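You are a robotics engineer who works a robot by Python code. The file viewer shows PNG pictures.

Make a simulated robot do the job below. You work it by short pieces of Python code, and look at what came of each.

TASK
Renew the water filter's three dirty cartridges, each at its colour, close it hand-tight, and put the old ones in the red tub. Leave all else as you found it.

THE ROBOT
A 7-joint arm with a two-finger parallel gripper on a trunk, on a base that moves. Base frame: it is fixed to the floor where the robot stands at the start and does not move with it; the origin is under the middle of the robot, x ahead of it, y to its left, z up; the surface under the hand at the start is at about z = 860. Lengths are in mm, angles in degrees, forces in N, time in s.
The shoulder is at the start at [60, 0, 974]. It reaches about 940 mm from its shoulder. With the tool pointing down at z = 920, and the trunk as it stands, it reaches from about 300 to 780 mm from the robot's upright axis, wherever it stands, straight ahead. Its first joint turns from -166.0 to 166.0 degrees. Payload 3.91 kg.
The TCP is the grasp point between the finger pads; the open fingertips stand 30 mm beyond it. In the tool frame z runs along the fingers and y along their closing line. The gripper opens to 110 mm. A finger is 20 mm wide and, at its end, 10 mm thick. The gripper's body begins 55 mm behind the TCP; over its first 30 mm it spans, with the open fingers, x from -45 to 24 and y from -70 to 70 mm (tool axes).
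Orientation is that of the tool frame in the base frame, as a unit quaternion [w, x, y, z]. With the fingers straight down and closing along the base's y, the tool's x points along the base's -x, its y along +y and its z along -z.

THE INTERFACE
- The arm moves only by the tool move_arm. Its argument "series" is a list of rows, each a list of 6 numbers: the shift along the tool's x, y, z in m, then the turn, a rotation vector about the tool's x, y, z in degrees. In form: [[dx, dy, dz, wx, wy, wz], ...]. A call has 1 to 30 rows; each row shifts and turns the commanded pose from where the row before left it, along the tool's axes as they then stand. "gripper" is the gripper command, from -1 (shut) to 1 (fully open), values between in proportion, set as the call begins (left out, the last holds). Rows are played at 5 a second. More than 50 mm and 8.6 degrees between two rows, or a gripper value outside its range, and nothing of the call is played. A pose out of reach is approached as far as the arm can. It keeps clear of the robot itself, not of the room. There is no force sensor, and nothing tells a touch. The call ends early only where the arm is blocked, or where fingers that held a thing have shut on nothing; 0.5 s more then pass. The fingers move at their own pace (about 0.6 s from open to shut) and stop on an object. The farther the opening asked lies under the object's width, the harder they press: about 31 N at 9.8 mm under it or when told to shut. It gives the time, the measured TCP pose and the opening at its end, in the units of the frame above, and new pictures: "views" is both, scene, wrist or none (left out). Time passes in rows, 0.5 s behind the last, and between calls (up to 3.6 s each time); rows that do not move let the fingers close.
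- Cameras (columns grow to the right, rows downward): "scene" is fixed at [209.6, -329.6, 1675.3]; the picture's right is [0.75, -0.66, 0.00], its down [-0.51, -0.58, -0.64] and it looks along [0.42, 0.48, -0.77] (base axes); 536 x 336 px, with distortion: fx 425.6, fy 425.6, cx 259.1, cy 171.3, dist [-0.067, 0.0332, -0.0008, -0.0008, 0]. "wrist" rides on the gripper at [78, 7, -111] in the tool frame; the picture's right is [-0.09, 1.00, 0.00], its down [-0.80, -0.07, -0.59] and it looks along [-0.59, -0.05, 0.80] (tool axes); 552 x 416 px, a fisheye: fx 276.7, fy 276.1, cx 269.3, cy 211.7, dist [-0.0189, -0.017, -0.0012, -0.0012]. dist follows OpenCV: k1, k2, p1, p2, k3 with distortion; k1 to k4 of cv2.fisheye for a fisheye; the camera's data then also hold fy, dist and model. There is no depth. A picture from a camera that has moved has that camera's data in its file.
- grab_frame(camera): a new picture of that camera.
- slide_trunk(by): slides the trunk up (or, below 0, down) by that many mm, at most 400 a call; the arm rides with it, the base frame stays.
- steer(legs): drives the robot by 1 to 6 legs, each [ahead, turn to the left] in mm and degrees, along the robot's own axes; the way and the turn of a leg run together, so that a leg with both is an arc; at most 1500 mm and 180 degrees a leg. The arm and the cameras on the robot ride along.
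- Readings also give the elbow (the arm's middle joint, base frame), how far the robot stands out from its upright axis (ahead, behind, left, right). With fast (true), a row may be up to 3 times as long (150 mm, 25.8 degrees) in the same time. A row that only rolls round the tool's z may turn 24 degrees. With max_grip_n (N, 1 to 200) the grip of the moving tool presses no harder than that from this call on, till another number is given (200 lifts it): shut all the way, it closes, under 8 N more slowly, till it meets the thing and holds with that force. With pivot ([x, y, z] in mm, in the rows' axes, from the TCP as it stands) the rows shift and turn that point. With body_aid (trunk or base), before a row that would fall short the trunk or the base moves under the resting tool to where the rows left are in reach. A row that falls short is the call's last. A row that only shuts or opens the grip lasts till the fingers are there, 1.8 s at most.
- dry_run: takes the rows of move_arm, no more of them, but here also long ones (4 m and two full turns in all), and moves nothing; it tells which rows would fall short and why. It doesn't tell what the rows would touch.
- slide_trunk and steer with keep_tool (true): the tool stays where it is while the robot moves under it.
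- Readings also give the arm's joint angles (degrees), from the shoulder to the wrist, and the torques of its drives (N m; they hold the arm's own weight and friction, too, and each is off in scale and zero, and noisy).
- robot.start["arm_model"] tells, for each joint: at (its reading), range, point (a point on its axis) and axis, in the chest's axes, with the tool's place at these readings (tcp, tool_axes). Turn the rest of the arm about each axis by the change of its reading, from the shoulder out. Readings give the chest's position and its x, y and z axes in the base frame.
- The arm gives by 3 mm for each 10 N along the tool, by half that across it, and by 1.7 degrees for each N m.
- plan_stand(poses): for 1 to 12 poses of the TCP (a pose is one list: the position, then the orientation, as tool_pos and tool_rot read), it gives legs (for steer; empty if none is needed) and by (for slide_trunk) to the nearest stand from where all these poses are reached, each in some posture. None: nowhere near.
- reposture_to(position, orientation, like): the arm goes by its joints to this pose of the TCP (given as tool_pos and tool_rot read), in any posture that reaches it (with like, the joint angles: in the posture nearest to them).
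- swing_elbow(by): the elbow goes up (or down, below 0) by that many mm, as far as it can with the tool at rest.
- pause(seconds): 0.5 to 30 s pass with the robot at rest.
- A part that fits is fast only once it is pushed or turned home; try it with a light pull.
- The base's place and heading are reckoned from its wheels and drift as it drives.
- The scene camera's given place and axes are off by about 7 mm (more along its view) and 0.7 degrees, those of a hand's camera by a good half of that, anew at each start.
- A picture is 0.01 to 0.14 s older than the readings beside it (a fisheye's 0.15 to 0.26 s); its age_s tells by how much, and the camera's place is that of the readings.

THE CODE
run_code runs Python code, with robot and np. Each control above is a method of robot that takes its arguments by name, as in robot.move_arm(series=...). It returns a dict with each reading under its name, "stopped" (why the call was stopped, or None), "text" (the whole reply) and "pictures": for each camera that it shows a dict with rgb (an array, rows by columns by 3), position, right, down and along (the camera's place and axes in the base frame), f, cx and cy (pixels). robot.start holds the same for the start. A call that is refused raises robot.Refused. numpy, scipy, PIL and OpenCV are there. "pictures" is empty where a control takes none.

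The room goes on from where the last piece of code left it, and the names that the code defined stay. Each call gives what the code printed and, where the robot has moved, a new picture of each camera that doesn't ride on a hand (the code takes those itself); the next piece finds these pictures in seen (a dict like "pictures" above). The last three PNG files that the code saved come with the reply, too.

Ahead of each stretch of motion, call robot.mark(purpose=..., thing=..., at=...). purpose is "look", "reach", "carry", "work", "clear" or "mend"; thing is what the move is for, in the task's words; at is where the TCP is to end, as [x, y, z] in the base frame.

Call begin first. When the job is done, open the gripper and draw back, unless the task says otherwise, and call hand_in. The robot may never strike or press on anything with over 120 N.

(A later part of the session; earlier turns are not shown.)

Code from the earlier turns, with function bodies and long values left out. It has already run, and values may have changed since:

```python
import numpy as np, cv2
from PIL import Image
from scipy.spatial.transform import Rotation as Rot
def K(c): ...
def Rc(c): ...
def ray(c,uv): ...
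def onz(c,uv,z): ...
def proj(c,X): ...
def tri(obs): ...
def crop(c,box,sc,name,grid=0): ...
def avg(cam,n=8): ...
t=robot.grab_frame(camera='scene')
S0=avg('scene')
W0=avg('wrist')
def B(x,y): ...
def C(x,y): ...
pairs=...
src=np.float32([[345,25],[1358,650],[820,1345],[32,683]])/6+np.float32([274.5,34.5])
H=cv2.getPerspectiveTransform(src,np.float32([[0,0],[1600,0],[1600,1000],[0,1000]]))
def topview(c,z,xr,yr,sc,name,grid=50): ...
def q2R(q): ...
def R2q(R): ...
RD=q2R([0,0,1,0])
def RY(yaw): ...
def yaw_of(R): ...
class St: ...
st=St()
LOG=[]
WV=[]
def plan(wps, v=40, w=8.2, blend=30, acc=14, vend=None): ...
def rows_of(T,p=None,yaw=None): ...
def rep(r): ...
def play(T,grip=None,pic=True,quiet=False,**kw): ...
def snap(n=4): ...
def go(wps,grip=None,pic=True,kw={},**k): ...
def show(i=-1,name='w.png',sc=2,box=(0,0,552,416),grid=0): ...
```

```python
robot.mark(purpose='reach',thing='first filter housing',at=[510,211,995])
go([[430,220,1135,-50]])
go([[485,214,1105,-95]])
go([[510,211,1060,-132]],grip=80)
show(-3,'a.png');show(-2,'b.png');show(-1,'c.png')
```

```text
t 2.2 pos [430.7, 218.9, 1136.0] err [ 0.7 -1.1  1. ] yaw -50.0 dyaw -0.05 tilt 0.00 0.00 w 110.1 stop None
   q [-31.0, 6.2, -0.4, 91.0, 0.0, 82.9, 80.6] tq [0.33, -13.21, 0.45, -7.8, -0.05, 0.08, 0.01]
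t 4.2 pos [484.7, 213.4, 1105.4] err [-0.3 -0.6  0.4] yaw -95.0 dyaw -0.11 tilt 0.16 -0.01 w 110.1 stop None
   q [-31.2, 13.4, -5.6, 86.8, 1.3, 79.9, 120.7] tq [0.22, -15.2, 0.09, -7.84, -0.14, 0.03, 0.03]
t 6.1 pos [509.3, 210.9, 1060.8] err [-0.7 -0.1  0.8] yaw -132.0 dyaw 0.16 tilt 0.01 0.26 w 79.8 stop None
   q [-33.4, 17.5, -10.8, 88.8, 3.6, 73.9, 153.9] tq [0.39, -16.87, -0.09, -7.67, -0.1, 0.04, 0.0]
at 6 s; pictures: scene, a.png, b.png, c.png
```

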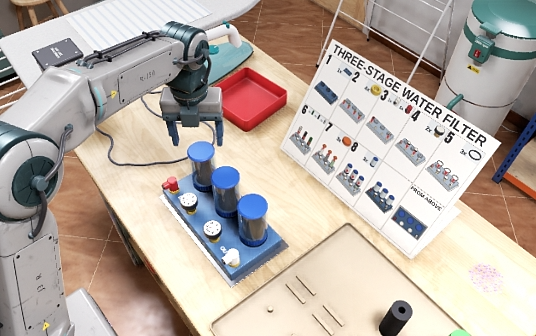

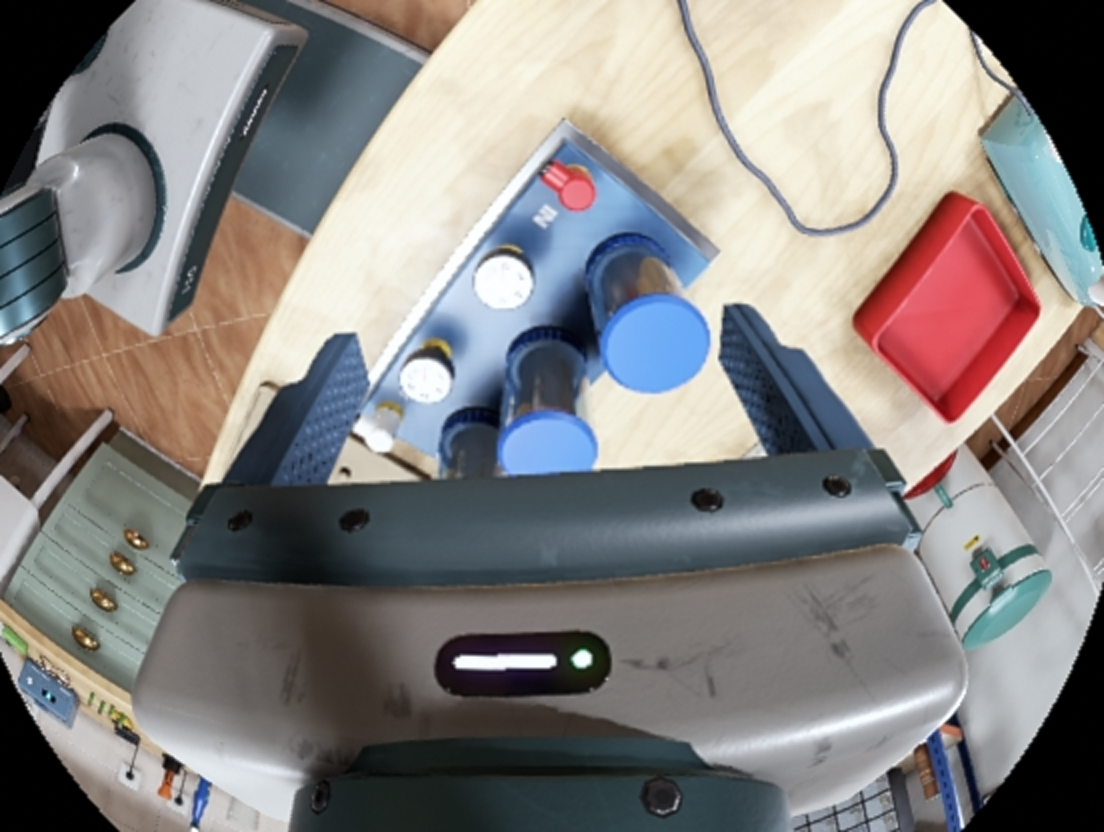

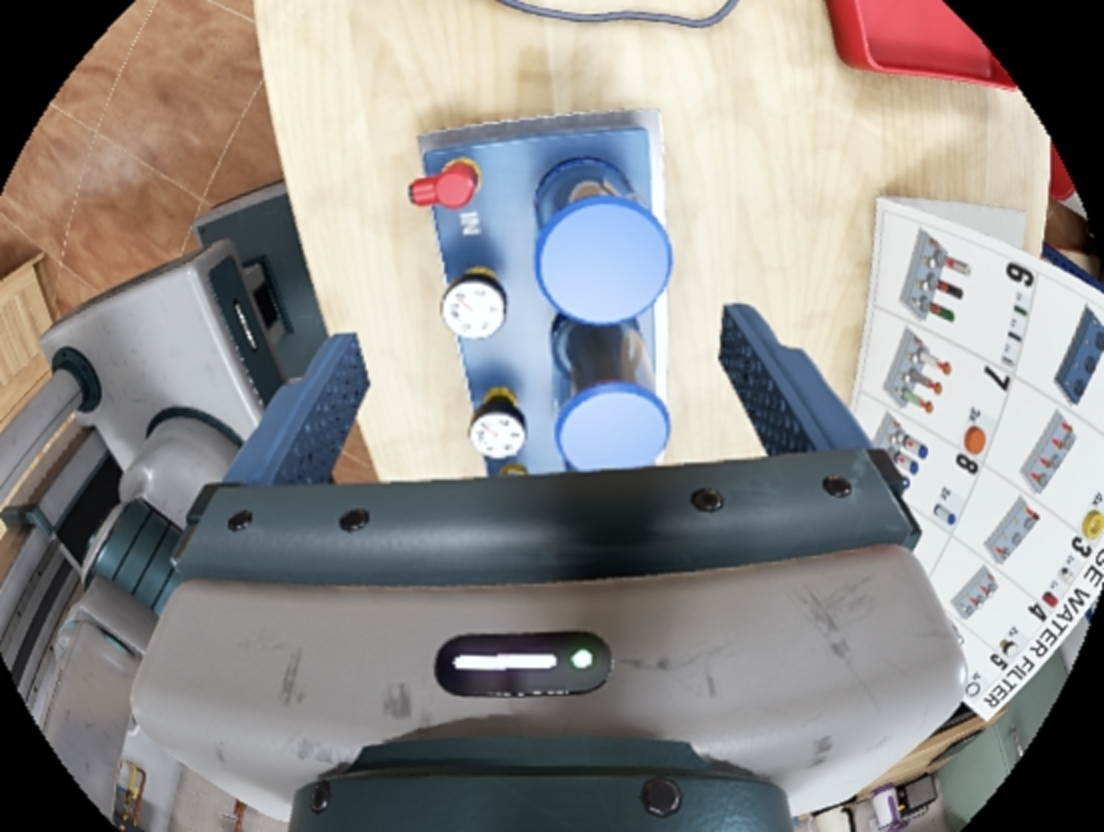

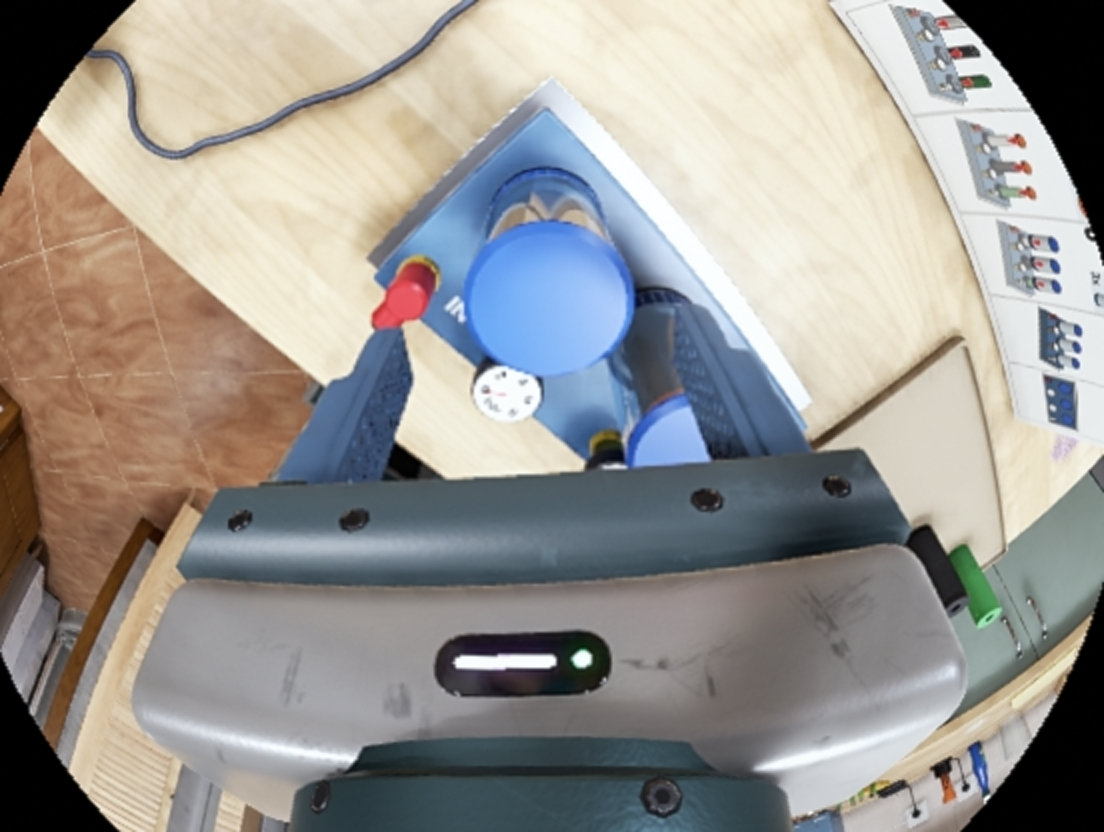

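```python
from scipy.optimize import least_squares
from scipy import ndimage as ndi
for c in WV:
    Rt=q2R(c['tq']); print(np.round(Rt.inv().apply(c['position']-c['tp']),2), np.round(Rot.from_matrix(Rt.as_matrix().T@Rc(c)).as_rotvec(degrees=True),2).tolist())
HE=np.zeros(6); SE=np.zeros(6); ZT=860.
def corr(c,e,n=None):
    R=Rot.from_matrix(Rc(c)).as_matrix(); o=dict(c)
    p=np.array(c['position'])+R@e[:3]; R2=R@Rot.from_rotvec(np.radians(e[3:6])).as_matrix()
    if n is not None:
        N=Rot.from_rotvec(np.radians(n[3:])).as_matrix(); p=c['tp']+N@(p-c['tp'])+n[:3]; R2=N@R2
    o['position']=p; o['right'],o['down'],o['along']=R2.T
    return o
def cal(c): return corr(c,HE,c.get('n')) if c['model']=='fisheye' else corr(c,SE)
def vmask(c):
    h,w=c['rgb'].shape[:2]; m=np.zeros((h,w),np.uint8); m[3:-3,3:-3]=255
    if c['model']=='fisheye':
        Y,X=np.mgrid[:h,:w]; m[np.hypot(X-c['cx'],Y-c['cy'])>270]=0
        cv2.fillPoly(m,[np.array([[98,238],[448,220],[490,330],[490,416],[60,416],[60,330]])],0)
    return m
def woodmask(c):
    a=c['rgb'].astype(int); m=(a[...,0]>150)&(a[...,1]>140)&(a[...,0]>=a[...,2]+5)
    return (m*255).astype(np.uint8)&vmask(c)
XR=(290,950);YR=(-460,620);SC=0.8
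def rect(c):
    cc=cal(c); a=topview(cc,ZT,XR,YR,SC,None,0).astype(np.float32)
    g=a[...,2]*.6+a[...,1]*.4
    cm=dict(cc); cm['rgb']=ndi.binary_closing(woodmask(c)>0,iterations=3).astype(np.uint8)*255&vmask(c); m=topview(cm,ZT,XR,YR,SC,None,0)>200
    return cv2.GaussianBlur(g,(0,0),1.0)-cv2.GaussianBlur(g,(0,0),5),m
def px2w(j,i): return np.array([XR[1]-i/SC,YR[1]-j/SC,ZT])
def match(ca,cb,ra,rb,h=18,s=12,th=.7):
    (A,ma),(Bq,mb)=ra,rb; out=[]
    ok=ndi.minimum_filter((ma&mb).astype(np.uint8),2*h+9)>0
    cca,ccb=cal(ca),cal(cb)
    for i in range(h+s,A.shape[0]-h-s-1,20):
        for j in range(h+s,A.shape[1]-h-s-1,20):
            if not ok[i,j]: continue
            r=cv2.matchTemplate(Bq[i-h-s:i+h+s+1,j-h-s:j+h+s+1],A[i-h:i+h+1,j-h:j+h+1],cv2.TM_CCOEFF_NORMED)
            y,x=np.unravel_index(r.argmax(),r.shape)
            if r.max()<th or min(x,y)==0 or max(x,y)==2*s: continue
            g=np.array([r[y,x+1]-r[y,x-1],r[y+1,x]-r[y-1,x]])/2
            hxy=(r[y+1,x+1]+r[y-1,x-1]-r[y+1,x-1]-r[y-1,x+1])/4
            Hh=np.array([[r[y,x+1]+r[y,x-1]-2*r[y,x],hxy],[hxy,r[y+1,x]+r[y-1,x]-2*r[y,x]]])
            if np.linalg.eigvalsh(-Hh)[0]<0.025: continue
            d=-np.linalg.solve(Hh,g)
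            if np.abs(d).max()>1: continue
            out.append(np.r_[proj(cca,px2w(j,i)),proj(ccb,px2w(j+x-s+d[0],i+y-s+d[1]))])
    return np.array(out)
V=[S0]+WV; RR=[rect(c) for c in V]; M={}
for a in range(len(V)):
    for b in range(a+1,len(V)):
        m=match(V[a],V[b],RR[a],RR[b]); print(a,b,len(m))
        if len(m)>3: M[a,b]=m
def BA(V,M,extra=None,x0e=[]):
    nw=len(V)-1
    def cams(x): return [corr(V[0],x[6:12])]+[corr(V[i+1],x[:6],x[13+6*i:19+6*i]) for i in range(nw)]
    def f(x):
        cs=cams(x); r=[]
        for (a,b),m in M.items(): r.append(((onz(cs[a],m[:,:2],x[12])-onz(cs[b],m[:,2:],x[12]))[:,:2]/0.6).ravel())
        r=np.concatenate(r); r=np.sign(r)*np.sqrt(np.log1p(r*r))
        pr=[x[:3]/3,x[3:6]/.35,x[6:9]/7,x[9:12]/.6,(x[13:13+6*nw].reshape(-1,6)/[.4,.4,.4,.1,.1,.1]).ravel()]
        if extra: pr.append(extra(cs,x[13+6*nw:]))
        return np.concatenate([r]+pr)
    x0=np.r_[HE,SE,ZT,np.zeros(6*nw),x0e]; s=least_squares(f,x0)
    sd=np.sqrt(np.diag(np.linalg.inv(s.jac.T@s.jac)))
    return s,sd,cams(s.x)
s,sd,cs=BA(V,M)
np.set_printoptions(precision=2)
print(s.x[:13],sd[:13],s.x[13:].reshape(-1,6),np.sqrt(np.mean(s.fun**2)),sep='\n')
```

```text
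[  78.4    7.5 -110.1] [-27.57, -30.14, 91.49]
[  79.2    6.7 -111.9] [-27.57, -30.22, 91.33]
[  80.     7.3 -111.1] [-27.56, -30.33, 91.44]
[  78.8    6.3 -110. ] [-27.49, -30.21, 91.45]
0 1 17
0 2 12
0 3 18
0 4 14
1 2 13
1 3 13
1 4 12
2 3 10
2 4 3
3 4 12
[  0.15   0.23   0.16   0.33   0.27  -0.07  -4.62   3.6   -3.09  -0.5    0.27   0.38 849.71]
[0.88 1.95 2.26 0.1  0.17 0.21 2.78 2.49 3.89 0.09 0.17 0.2  3.57]
[[ 0.12 -0.23  0.41 -0.05 -0.05 -0.09]
 [ 0.05  0.37 -0.61  0.12  0.01 -0.21]
 [-0.12  0.01  0.35  0.03 -0.01  0.23]
 [-0.03 -0.15 -0.14 -0.04  0.04  0.09]]
0.5889367561547885
at 6 s; pictures: none, as the robot has not moved
```

```python
for c in WV:
    Rt=RY(c['cyaw']); print(np.round(Rt.inv().apply(c['position']-c['cp']),2), np.round(Rot.from_matrix(Rt.as_matrix().T@Rc(c)).as_rotvec(degrees=True),2).tolist())
for i in range(3): print(robot.grab_frame(camera='wrist')['pictures']['wrist']['position'])
print(WV[-1]['position'])
HE=s.x[:6].copy();SE=s.x[6:12].copy();ZT=s.x[12]
def circ(p,r,n=72,a0=0,a1=360):
    a=np.radians(np.linspace(a0,a1,n,endpoint=False)); return np.array(p)+r*np.c_[np.cos(a),np.sin(a),0*a]
def edges(c,P,ctr,feat,rng=4,sign=-1,mask=True,th=6):
    # strongest step of feat along the outward normal, around the predicted curve P
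    cc=cal(c); uv=proj(cc,P); c0=proj(cc,ctr); F=feat(c['rgb'].astype(float)); vm=vmask(c)
    tg=np.gradient(uv,axis=0); nr=np.c_[tg[:,1],-tg[:,0]]; nr/=np.linalg.norm(nr,axis=1)[:,None]; nr*=np.sign(((uv-c0)*nr).sum(1))[:,None]
    out=[]; ts=np.arange(-rng-1,rng+1.01,.1)
    for u,n in zip(uv,nr):
        q=u+ts[:,None]*n
        if mask and ndi.map_coordinates(vm,q.T[::-1],order=0).min()==0: continue
        g=ndi.gaussian_filter1d(ndi.map_coordinates(F,q.T[::-1],order=1),5,order=1)*10
        g=np.abs(g) if sign==0 else sign*g
        k=g[10:-10].argmax()+10
        if g[k]>th and 10<k<len(g)-11: out.append(q[k])
    return np.array(out).reshape(-1,2)
def draw(c,box,sc,name,curves=[],pts=[],grid=0):
    a=crop(c,box,sc,None,grid); cc=cal(c)
    for P in curves:
        for u in proj(cc,np.array(P).reshape(-1,3)): cv2.circle(a,tuple(np.round((u-box[:2]+.5)*sc).astype(int).tolist()),1,(255,255,0),-1)
    for Q in pts:
        for u in Q: cv2.circle(a,tuple(np.round((u-box[:2]+.5)*sc).astype(int).tolist()),1,(255,0,0),-1)
    if name: Image.fromarray(a).save(name)
    return a
def D(x,y): return (x/2-.5,y/2-.5)
print(tri([(cal(WV[1]),D(655,345)),(cal(WV[2]),D(604,262)),(cal(WV[3]),D(549,300)),(cal(S0),B(407,166))]))
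print(tri([(cal(WV[1]),D(548,448)),(cal(WV[2]),D(613,431)),(cal(S0),B(603,374))]))
print(tri([(cal(WV[0]),C(1161,414)),(cal(WV[1]),D(503,281)),(cal(WV[2]),D(473,308)),(cal(WV[3]),D(507,393)),(cal(S0),B(308,557))]))
Image.fromarray(np.hstack([crop(WV[2],(250,70,350,240),7,None,10),crop(WV[3],(222,70,322,240),7,None,10)])).save('a.png')
```

```text
[  78.4    7.5 -110.1] [-27.57, -30.14, 91.49]
[  77.88    6.6  -112.9 ] [-27.56, -30.24, 91.38]
[  79.4     6.91 -111.5 ] [-27.65, -30.23, 91.6]
[  77.86    5.92 -111.1 ] [-27.23, -30.14, 91.28]
[ 566.5  264.9 1171.1]
[ 566.5  264.9 1171.1]
[ 566.5  264.9 1171.1]
[ 566.5  264.9 1171.1]
(array([513.06, 210.78, 994.88]), [array([ 1.4, -0.1]), array([0.1, 0.3]), array([-0.5,  1.2]), array([0.1, 0.4])])
(array([507.54, 121.1 , 994.38]), [array([0.6, 0.5]), array([0.2, 0.1]), array([-0.4,  0.4])])
(array([439.8 , 169.79, 926.15]), [array([-0.1,  0.1]), array([ 0.8, -0.5]), array([0.2, 0.9]), array([-0.2,  0. ]), array([-0.1,  0.2])])
at 6 s; pictures: a.png
```

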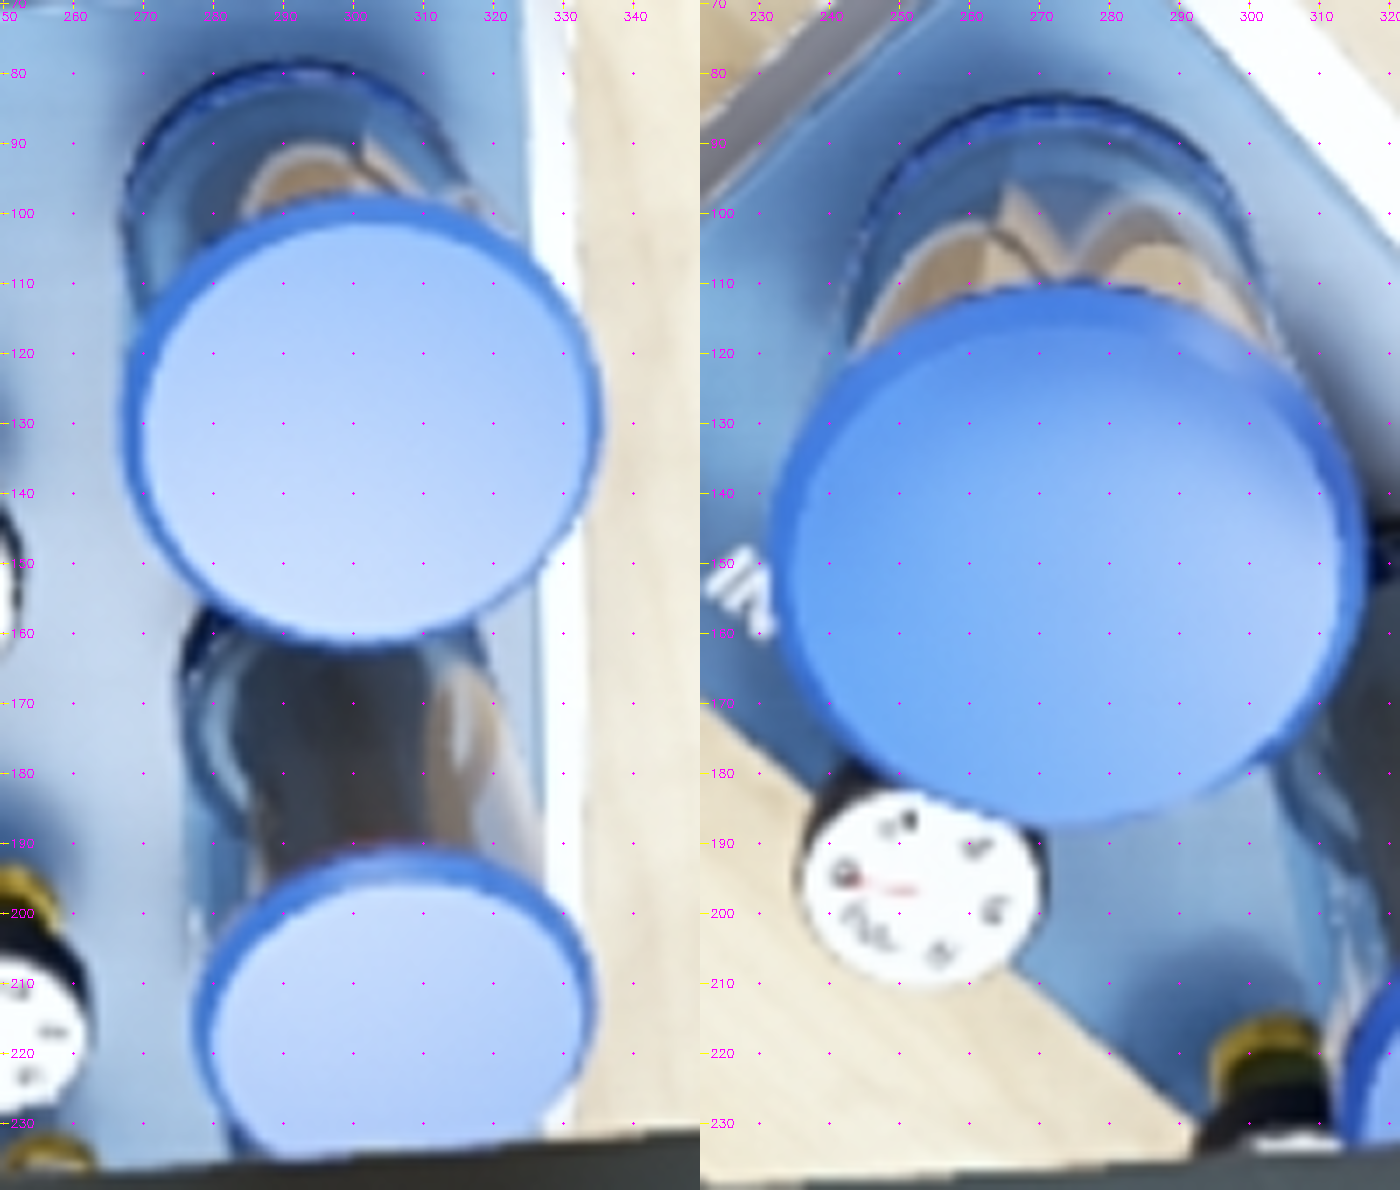

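```python
MP=np.array([78.3,6.9,-111.1]); MR=Rot.from_rotvec([-27.55,-30.22,91.43],degrees=True)
def fuse(c,wc=0.4):
    if 'raw' not in c: c['raw']=(np.array(c['position']),Rc(c))
    Rcam=Rot.from_matrix(c['raw'][1])*MR.inv(); Rt=q2R(c['tq']); Rk=c.get('cR') or RY(c['cyaw'])
    w=[(1-wc)/2,(1-wc)/2,wc]
    R=Rot.concatenate([Rcam,Rt,Rk]).mean(weights=w)
    p=w[0]*(c['raw'][0]-R.apply(MP))+w[1]*c['tp']+w[2]*c['cp']
    c['fp']=p; c['fR']=R
    c['position']=p+R.apply(MP); c['right'],c['down'],c['along']=(R*MR).as_matrix().T
    return c
for c in WV: fuse(c)
def snap(n=4,wc=.4):
    c=avg('wrist',n); c['tp']=np.array(st.last['tool_pos']); c['tq']=st.last['tool_rot']; c['cp']=st.p.copy(); c['cyaw']=st.yaw; c['w']=st.last['gripper_width']
    WV.append(fuse(c,wc)); return c
def toolcam(c,e=None):
    o=dict(c); o['position']=MP.copy(); o['right'],o['down'],o['along']=MR.as_matrix().T; o.pop('n',None)
    return o if e is None else corr(o,e)
c=WV[2]; tc=toolcam(c)
def fing(w): return [[[x,s*w/2,z] for z in np.arange(-40,31,2)] for x in (-10,10) for s in(-1,1)]+[[[x,s*w/2,30] for x in np.arange(-10,11,2)] for s in (-1,1)]
draw(tc,(150,140,400,245),6,'a.png',fing(110),grid=10)
draw(toolcam(WV[3]),(150,140,400,245),6,'b.png',fing(80),grid=10)
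blue=lambda a:a[...,2]-(a[...,0]+a[...,1])/2*0.8
H1=np.array([513,210.8,993.]);H2=np.array([507.6,121.1,993.]);H3=np.array([503,31,993.])
V=[S0]+WV; E={}
for vi,c in enumerate(V):
    for hi,Hh in enumerate([H1,H2,H3]):
        if (vi,hi) in [(1,2),(4,1),(4,2),(3,2),(2,2)]: continue
        e=edges(c,circ(Hh,29.5),Hh,blue,rng=3.5 if vi else 2.,th=14)
        if len(e)>5: E[vi,hi]=e
ims=[]
for vi,c in enumerate(V):
    u=proj(cal(c),(H1+H2)/2 if vi else H2).astype(int); box=(u[0]-65,u[1]-85,u[0]+65,u[1]+55)
    ims.append(draw(c,box,4,None,pts=[e for k,e in E.items() if k[0]==vi]))
Image.fromarray(np.vstack([np.hstack(ims[:3]),np.hstack(ims[3:]+[ims[0]*0])])).save('c.png')
```

```text
at 6 s; pictures: a.png, b.png, c.png
```

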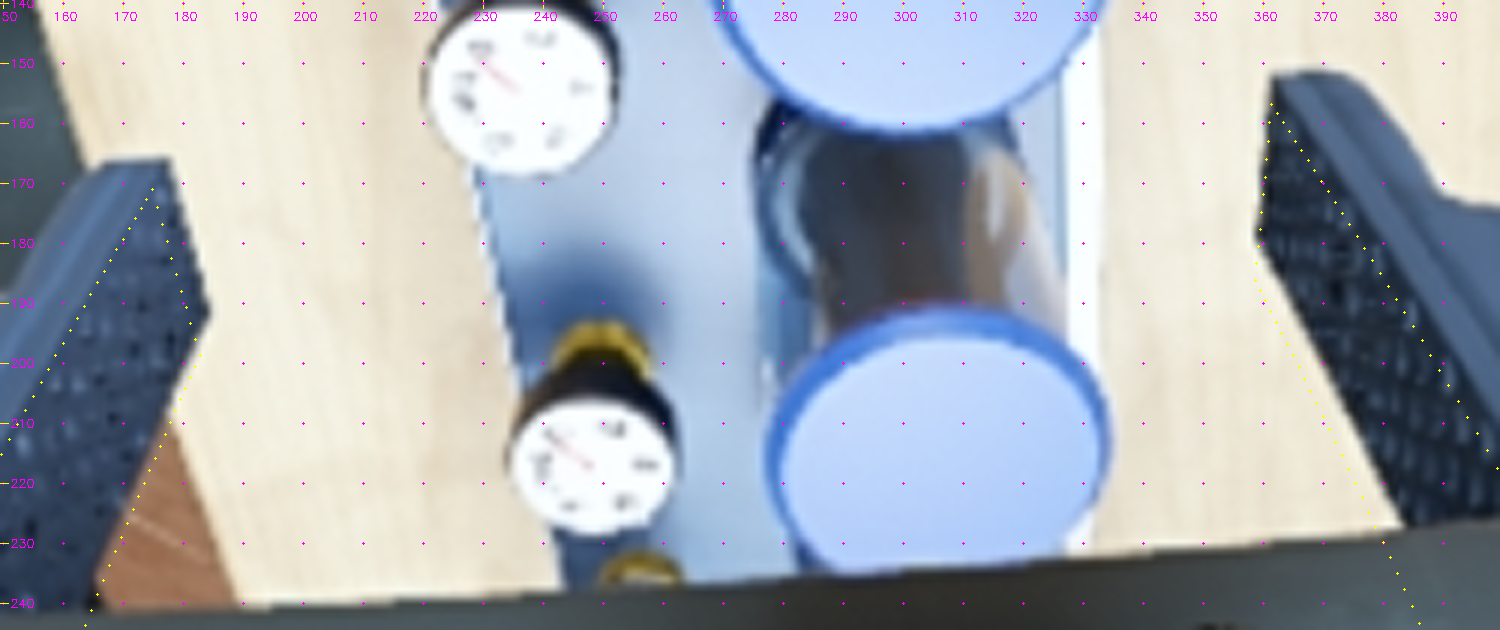

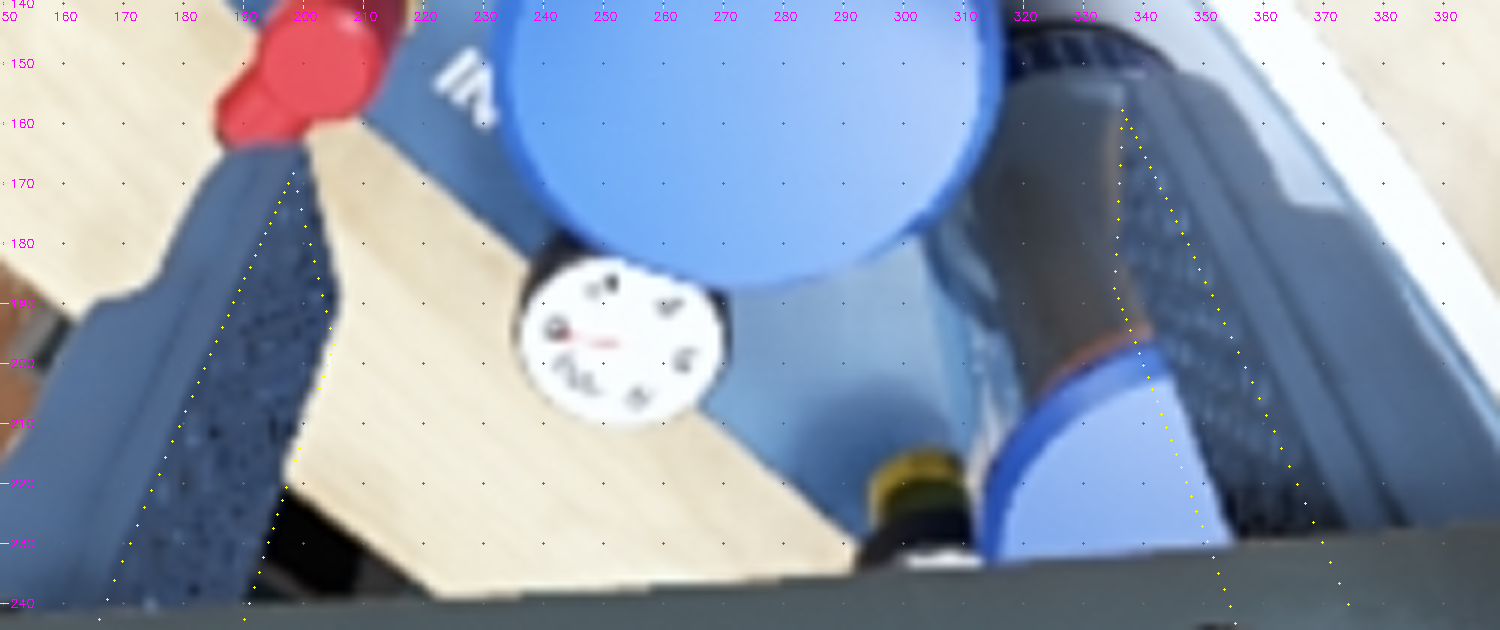

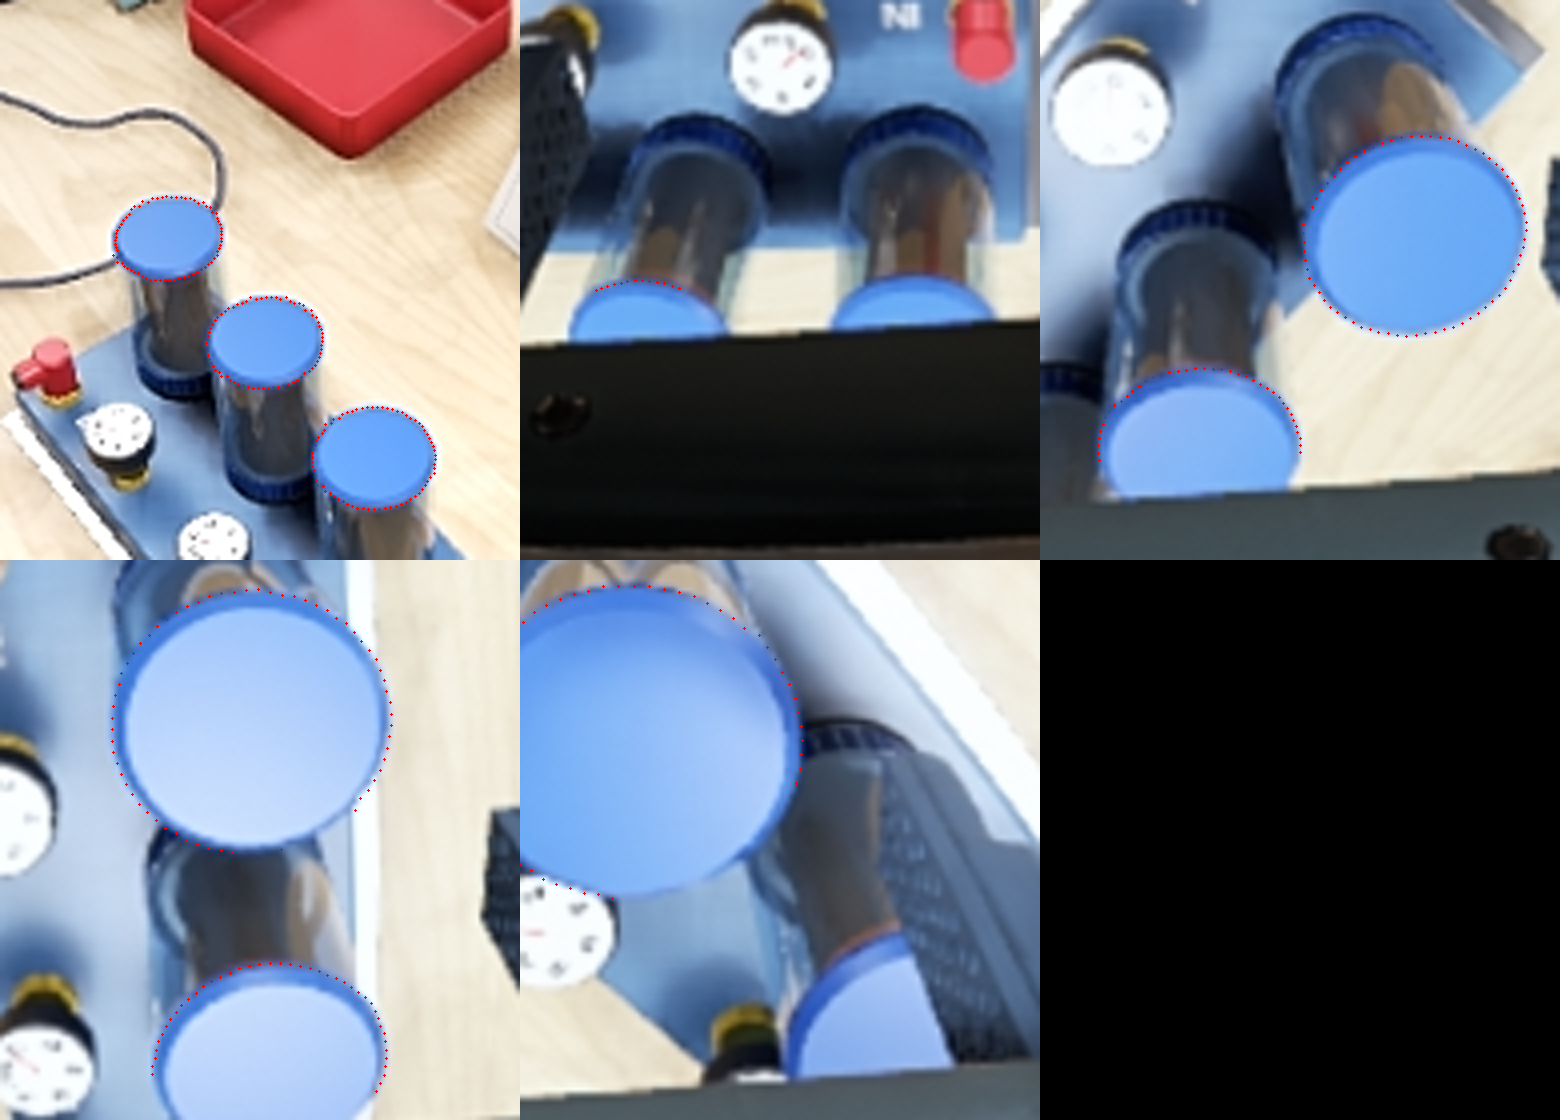

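```python
FC=[((177.8,165.8),(1,-55)),((184.5,191.7),(-1,-55)),((361.3,152.0),(1,55)),((358.7,179.0),(-1,55)),((199.8,163.3),(1,-39.9)),((206.3,190.3),(-1,-39.9))]
FL=[((164.8,237),-55),((384,226.8),55)]
PT={'g1':[(1,C(1161,414)),(2,D(503,281)),(3,D(473,308)),(4,D(507,393)),(0,B(308,557))]}
def rob(r): return np.sign(r)*np.sqrt(2*np.log1p(r*r/2))
def BA2(V,M,E,usef=1.):
    nw=len(V)-1; o=13+6*nw
    def cams(x): return [corr(V[0],x[6:12])]+[corr(V[i+1],x[:6],x[13+6*i:19+6*i]) for i in range(nw)]
    def f(x):
        cs=cams(x); r=[]
        for (a,b),m in M.items(): r.append(rob(((onz(cs[a],m[:,:2],x[12])-onz(cs[b],m[:,2:],x[12]))[:,:2]/0.6).ravel()))
        cx,cy,cz,ang,sp,r2,hh,fa,fz=x[o:]
        for (vi,hi),e in E.items():
            ctr=np.array([cx,cy])+(1-hi)*sp*np.array([np.sin(np.radians(ang)),np.cos(np.radians(ang))])
            d=np.minimum(*[np.linalg.norm(onz(cs[vi],e,z)[:,:2]-ctr,axis=1) for z in (cz,cz-hh)])-r2
            r.append(rob(d/(0.5 if vi else 1.)))
        tc=toolcam(V[1],x[:6])
        for uv,(sx,y) in FC: r.append(usef*(proj(tc,[sx*fa,y,fz])-uv)/0.6)
        for uv,y in FL:
            d=ray(tc,uv); q=tc['position']+d*(y-tc['position'][1])/d[1]; r.append([usef*(q[0]+fa)/.7])
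        r+=[[(fa-10)/.5,(fz-30)/1.,(hh-2)/2],x[:3]/3,x[3:6]/.35,x[6:9]/7,x[9:12]/.6,(x[13:o].reshape(-1,6)/[.35,.35,.35,.08,.08,.08]).ravel()]
        return np.concatenate(r)
    s=least_squares(f,np.r_[HE,SE,ZT,np.zeros(6*nw),507.6,121,993,3,90,29.5,2,10,30])
    return s,np.sqrt(np.diag(np.linalg.inv(s.jac.T@s.jac)))
RR=[rect(c) for c in V]; M={}
for a in range(len(V)):
    for b in range(a+1,len(V)):
        m=match(V[a],V[b],RR[a],RR[b],s=5,th=.6,h=14)
        if len(m)>1: M[a,b]=m
print({k:len(m) for k,m in M.items()})
for uf in (0.,1.):
    s,sd=BA2(V,M,E,uf)
    print(s.x[:13],sd[:13],s.x[13:-9].reshape(-1,6),s.x[-9:],sd[-9:],np.sqrt(np.mean(s.fun**2)),sep='\n')
```

```text
{(0, 1): 32, (0, 2): 27, (0, 3): 32, (0, 4): 30, (1, 2): 24, (1, 3): 18, (1, 4): 16, (2, 3): 23, (2, 4): 10, (3, 4): 24}
[  0.4    2.02   0.41   0.26   0.13  -0.02  -5.05   2.37   3.96  -0.51   0.25   0.49 855.07]
[0.68 1.79 2.23 0.05 0.15 0.19 2.3  2.02 3.32 0.04 0.15 0.18 3.28]
[[ 0.04 -0.25 -0.11 -0.05 -0.   -0.1 ]
 [ 0.14  0.39 -0.12  0.01  0.04 -0.2 ]
 [-0.11 -0.08  0.45  0.07 -0.09  0.16]
 [-0.07 -0.07 -0.2  -0.06  0.07  0.15]]
[506.88 119.46 998.15   3.41  89.48  29.45   0.47  10.    30.  ]
[0.46 0.45 3.01 0.24 0.37 0.13 0.29 0.5  1.  ]
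0.5769094997627465
[ -0.14   3.79  -0.94   0.27   0.16  -0.05  -5.29   0.65   4.97  -0.51   0.21   0.45 858.62]
[0.3  0.6  0.85 0.05 0.09 0.11 1.43 0.99 1.84 0.04 0.09 0.1  1.21]
[[-0.04 -0.15 -0.22 -0.05  0.   -0.1 ]
 [ 0.15  0.57 -0.21  0.02  0.04 -0.19]
 [-0.03 -0.08  0.47  0.06 -0.09  0.17]
 [-0.08 -0.35 -0.03 -0.07  0.07  0.15]]
[ 506.43  119.66 1001.16    3.36   89.13   29.34    0.45    9.39   30.24]
[0.31 0.36 1.07 0.14 0.2  0.08 0.29 0.15 0.94]
0.5856927970551017
at 6 s; pictures: none, as the robot has not moved
```

```python
HE=s.x[:6].copy();SE=s.x[6:12].copy();ZT=s.x[12]
cx,cy,cz,ang,sp=s.x[-9:-4]
u=np.array([np.sin(np.radians(ang)),np.cos(np.radians(ang))])
HS=[np.array([cx,cy])+k*sp*u for k in (1,0,-1)]; print(HS)
def hold(grip,n=1,**k): return play([np.r_[st.p,st.yaw]]*n,grip,**k)
robot.mark(purpose='reach',thing='first filter housing',at=[*map(float,HS[0]),988])
go([[*HS[0],1040,-138],[*HS[0],988,-138]],grip=76,blend=10,v=25)
hold(0)
show(-2,'a.png');show(-1,'b.png')
```

```text
[array([511.66, 208.64]), array([506.43, 119.66]), array([501.21,  30.68])]
t 7.3 pos [512.1, 208.9, 987.8] err [ 0.44  0.26 -0.2 ] yaw -138.0 dyaw -0.06 tilt -0.04 0.11 w 76.4 stop None
   q [-33.8, 20.8, -11.6, 96.2, 4.7, 63.7, 158.9] tq [0.05, -17.42, -0.17, -7.31, -0.15, 0.0, 0.04]
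t 8.2 pos [512.1, 209.1, 987.6] err [ 0.44  0.46 -0.4 ] yaw -138.0 dyaw -0.06 tilt -0.04 0.11 w 58.7 stop None
   q [-33.9, 20.8, -11.6, 96.2, 4.7, 63.6, 158.9] tq [0.09, -17.27, -0.12, -7.29, -0.09, -0.06, 0.06]
at 8 s; pictures: scene, a.png, b.png
```

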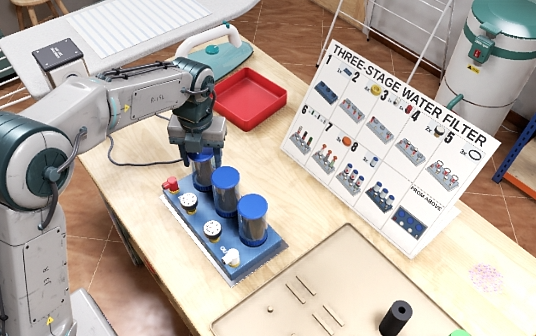

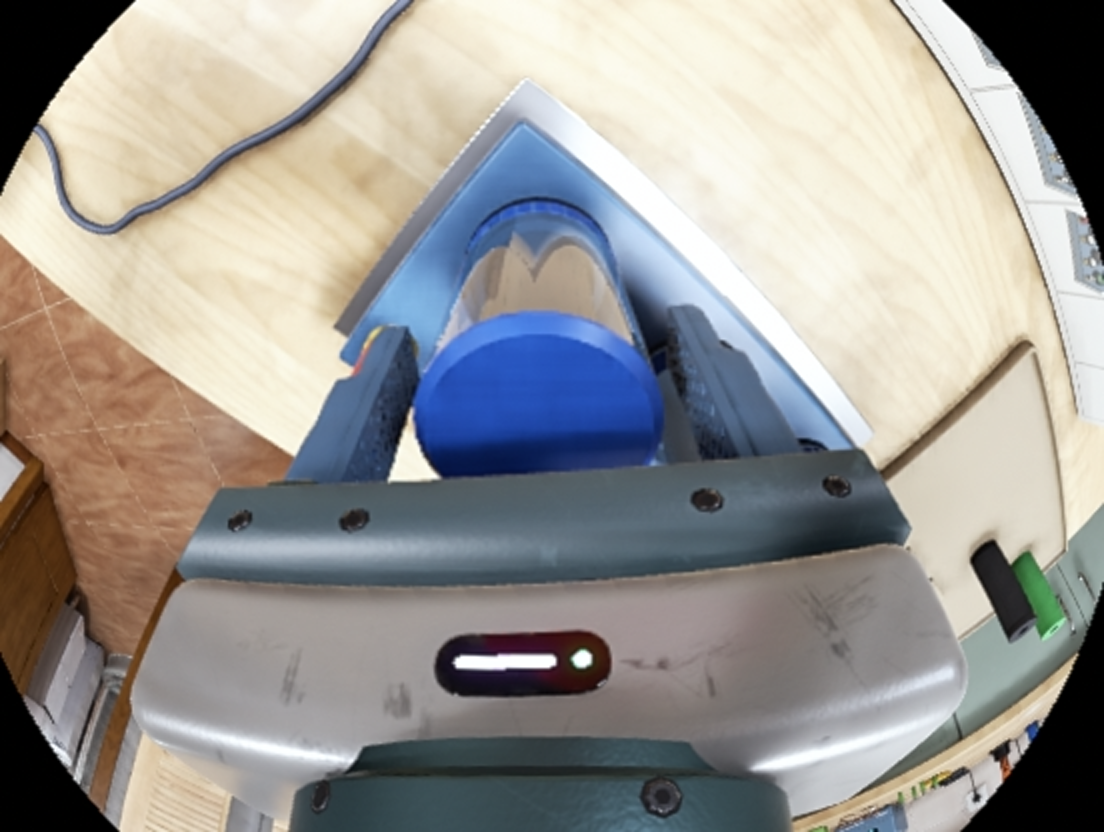

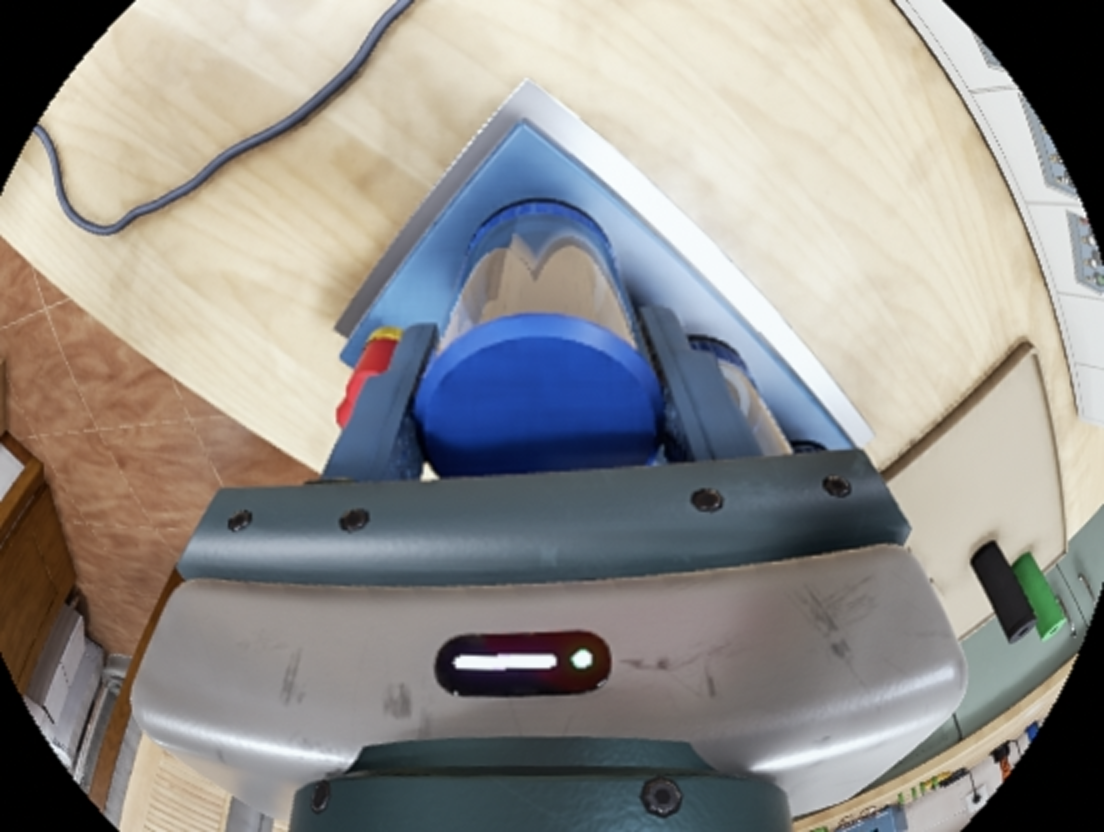

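```python
G1=WV[-1]
robot.mark(purpose='work',thing='first filter housing (unscrew)',at=[*map(float,HS[0]),992])
play([[*HS[0],988,-136],[*HS[0],988.05,-132]])
play([[*HS[0],988.1,-124],[*HS[0],988.2,-112],[*HS[0],988.4,-94],[*HS[0],988.7,-72],[*HS[0],989,-48]])
show(-2,'a.png');show(-1,'b.png')
```

```text
t 9.0 pos [512.1, 209.1, 987.6] err [ 0.44  0.46 -0.45] yaw -132.0 dyaw 0.01 tilt -0.15 0.06 w 58.7 stop None
   q [-33.1, 20.7, -10.6, 96.2, 4.2, 63.6, 153.3] tq [0.07, -17.34, 0.29, -7.33, -0.14, -0.28, -0.03]
t 10.5 pos [512.3, 210.7, 989.1] err [0.64 2.06 0.1 ] yaw -48.0 dyaw 0.35 tilt -0.05 -0.10 w 58.7 stop None
   q [-21.9, 20.4, 3.8, 96.2, -1.6, 63.4, 73.9] tq [1.08, -19.0, 0.36, -6.41, -0.36, -0.07, -0.02]
at 10 s; pictures: scene, a.png, b.png
```

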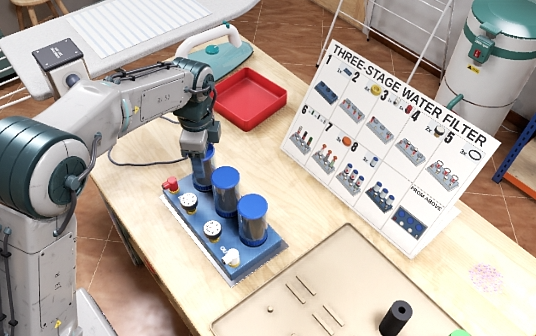

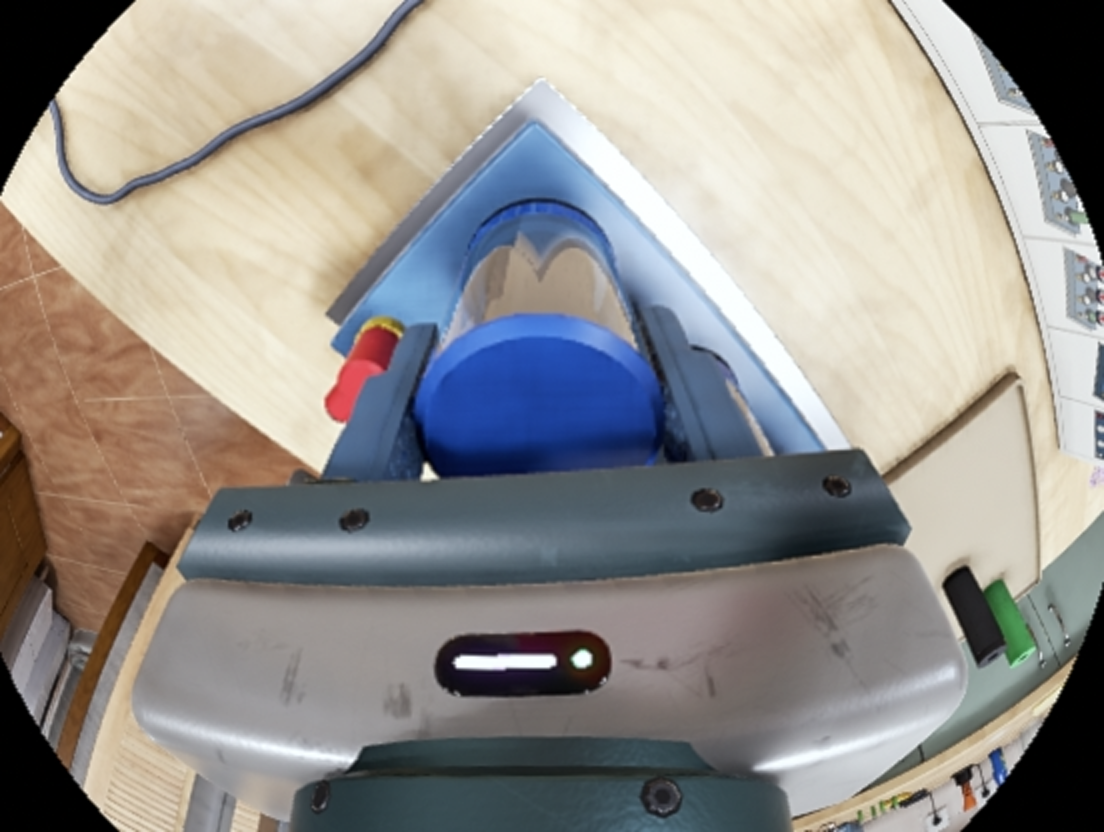

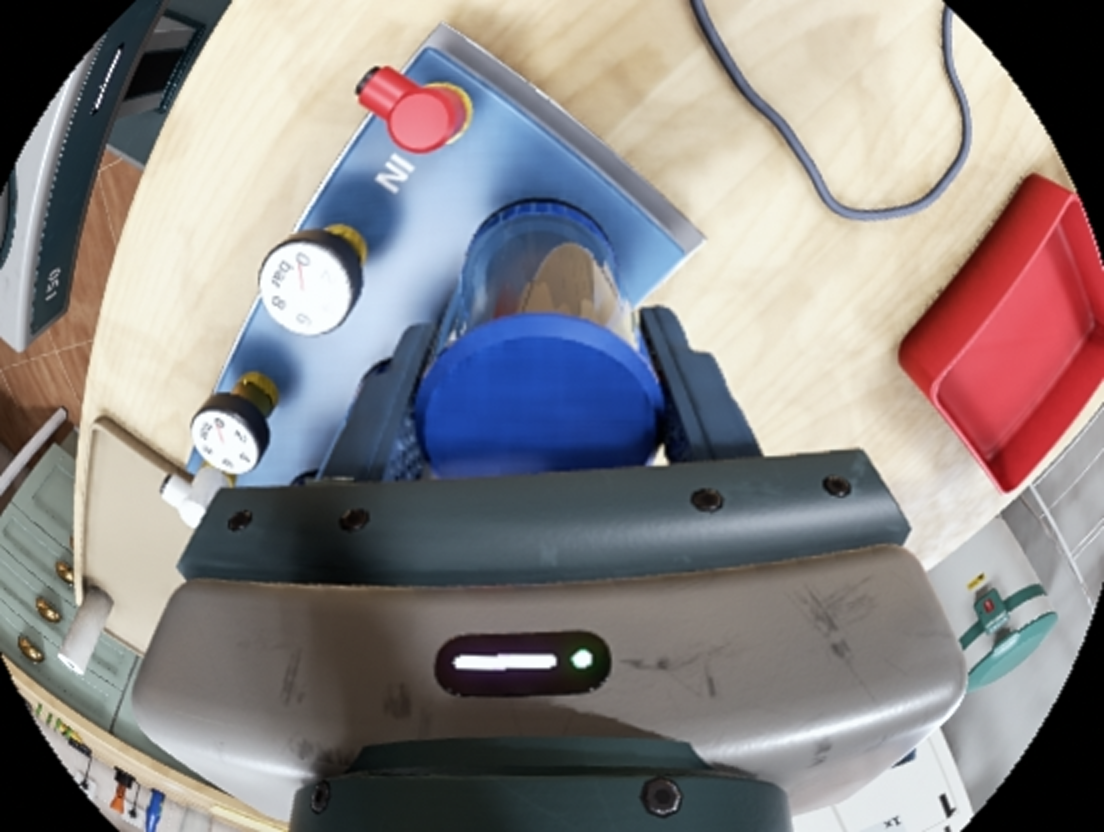

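```python
for i in range(4): WV[i]['n']=s.x[13+6*i:19+6*i].copy()
REF=[S0]+WV[:4]; RREF=[rect(c) for c in REF]
def localize(c,pr=(1.5,.15),keep=True):
    c.pop('n',None); rc=rect(c); X=[];U=[]
    for a,ra in zip(REF,RREF):
        m=match(a,c,ra,rc,s=6,th=.6,h=14)
        if len(m): X.append(onz(cal(a),m[:,:2],ZT)); U.append(m[:,2:])
    X=np.vstack(X);U=np.vstack(U)
    f=lambda n:np.r_[rob(((onz(corr(c,HE,n),U,ZT)-X)[:,:2]/.7).ravel()),n[:3]/pr[0],n[3:]/pr[1]]
    r=least_squares(f,np.zeros(6))
    if keep: c['n']=r.x
    print('n',len(X),'tcp',c['fp']+r.x[:3],'cmd',c['cp'],'yaw',c['cyaw'],'rot',r.x[3:])
    return c['fp']+r.x[:3]
for c in WV[4:]: localize(c)
AM=robot.start['arm_model']
def fk(q):
    R=np.eye(3);t=np.zeros(3);P=[];A=[];Rs=[]
    for i in range(7):
        p=R@np.array(AM['point'][i])+t; a=R@np.array(AM['axis'][i]); a/=np.linalg.norm(a);P.append(p);A.append(a)
        Q=Rot.from_rotvec(a*np.radians(q[i]-AM['at'][i])).as_matrix(); R=Q@R; t=Q@(t-p)+p; Rs.append(R)
    return np.array(P),np.array(A),Rs,R@np.array(AM['tcp'])+t
def greg(q):
    P,A,Rs,_=fk(q); Y=np.zeros((7,21))
    for i in range(7):
        for k in range(i,7): Y[i,3*k:3*k+3]=np.cross([0,0,1.],A[i])@Rs[k]
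    return Y
def jac(q):
    P,A,Rs,T=fk(q); return np.c_[np.cross(A,T-P)/1000,A]
FREE=[robot.start]+[l[2] for l in LOG[:4]]
def force(r,base=None):
    Y=np.vstack([np.c_[greg(f['joint angles']),np.eye(7)*.03] for f in FREE]); y=np.concatenate([f['joint torques'] for f in FREE])
    th=np.linalg.solve(Y.T@Y+1e-3*np.eye(28),Y.T@y)
    res=lambda f:np.array(f['joint torques'])-np.c_[greg(f['joint angles']),np.eye(7)*.03]@th
    d=res(r)-(res(base) if base else 0)
    J=jac(r['joint angles']); w=1/np.array([.25,.3,.25,.2,.08,.08,.04])
    F=np.linalg.lstsq(np.vstack([J*w[:,None],np.diag([.02]*3+[1,1,.3])]),np.r_[d*w,np.zeros(6)],rcond=None)[0]
    return F # what the tool exerts
for l in LOG: print(l[0],l[1],force(l[2]), fk(l[2]['joint angles'])[3]+l[2]['chest position'])
```

```text
n 103 tcp [512.32 208.86 989.76] cmd [511.66 208.64 988.  ] yaw -138.0 rot [ 0.11  0.1  -0.1 ]
n 105 tcp [512.32 209.02 989.02] cmd [511.66 208.64 988.  ] yaw -138.0 rot [ 0.15  0.06 -0.08]
n 115 tcp [512.07 209.18 988.96] cmd [511.66 208.64 988.05] yaw -132.0 rot [ 0.12 -0.01 -1.63]
n 79 tcp [511.44 209.14 989.74] cmd [511.66 208.64 989.  ] yaw -48.0 rot [-0.02  0.   -0.37]
[ 430.  220. 1135.] -50.0 [-0.56 -0.39  0.    0.12 -0.06  0.01] [ 431.3   219.89 1136.89]
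[ 485.  214. 1105.] -95.0 [ 0.79  0.29 -0.06 -0.08  0.13 -0.01] [ 486.05  214.37 1106.11]
[ 510.  211. 1060.] -132.0 [-0.29 -0.47 -0.03  0.12 -0.05  0.02] [ 510.38  211.2  1060.72]
[511.66 208.64 988.  ] -138.0 [-0.28  0.15 -0.09 -0.07 -0.11 -0.02] [512.42 209.43 988.99]
[511.66 208.64 988.  ] -138.0 [-0.06  0.28 -0.43 -0.02 -0.1  -0.04] [512.39 210.35 988.99]
[511.66 208.64 988.05] -132.0 [-0.39  0.32 -0.88  0.05 -0.37  0.05] [512.5  209.83 989.38]
[511.66 208.64 989.  ] -48.0 [-6.07 -4.28 -0.3   0.71 -1.46  0.05] [513.22 210.23 989.84]
at 10 s; pictures: none, as the robot has not moved
```

```python
print([c['age_s'] for c in WV])
c=snap(); print(c['age_s'], np.abs(c['rgb'].astype(int)-WV[-2]['rgb']).mean(), c['raw'][0], WV[-2]['raw'][0]); localize(c)
for i in (5,6): localize(WV[i],pr=(3,2))
a=topview(cal(WV[5]),ZT,(350,750),(-100,450),1.4,None);b=topview(cal(WV[6]),ZT,(350,750),(-100,450),1.4,None)
Image.fromarray(np.hstack([a,b])).save('a.png')
Image.fromarray(np.vstack([crop(WV[i],(225,90,315,135),12,None) for i in (5,6,7)])).save('b.png')
```

```text
[0.194, 0.181, 0.179, 0.199, 0.201, 0.187, 0.171, 0.174]
0.174 3.9314860298216274 [ 464.  272. 1100.] [ 464.  272. 1100.]
n 78 tcp [511.46 209.2  989.73] cmd [511.66 208.64 989.  ] yaw -48.0 rot [-0.04  0.01 -0.38]
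n 105 tcp [512.35 208.94 989.04] cmd [511.66 208.64 988.  ] yaw -138.0 rot [ 0.18  0.06 -0.08]
n 115 tcp [512.27 209.05 989.01] cmd [511.66 208.64 988.05] yaw -132.0 rot [ 0.16  0.03 -1.68]
at 10 s; pictures: a.png, b.png
```

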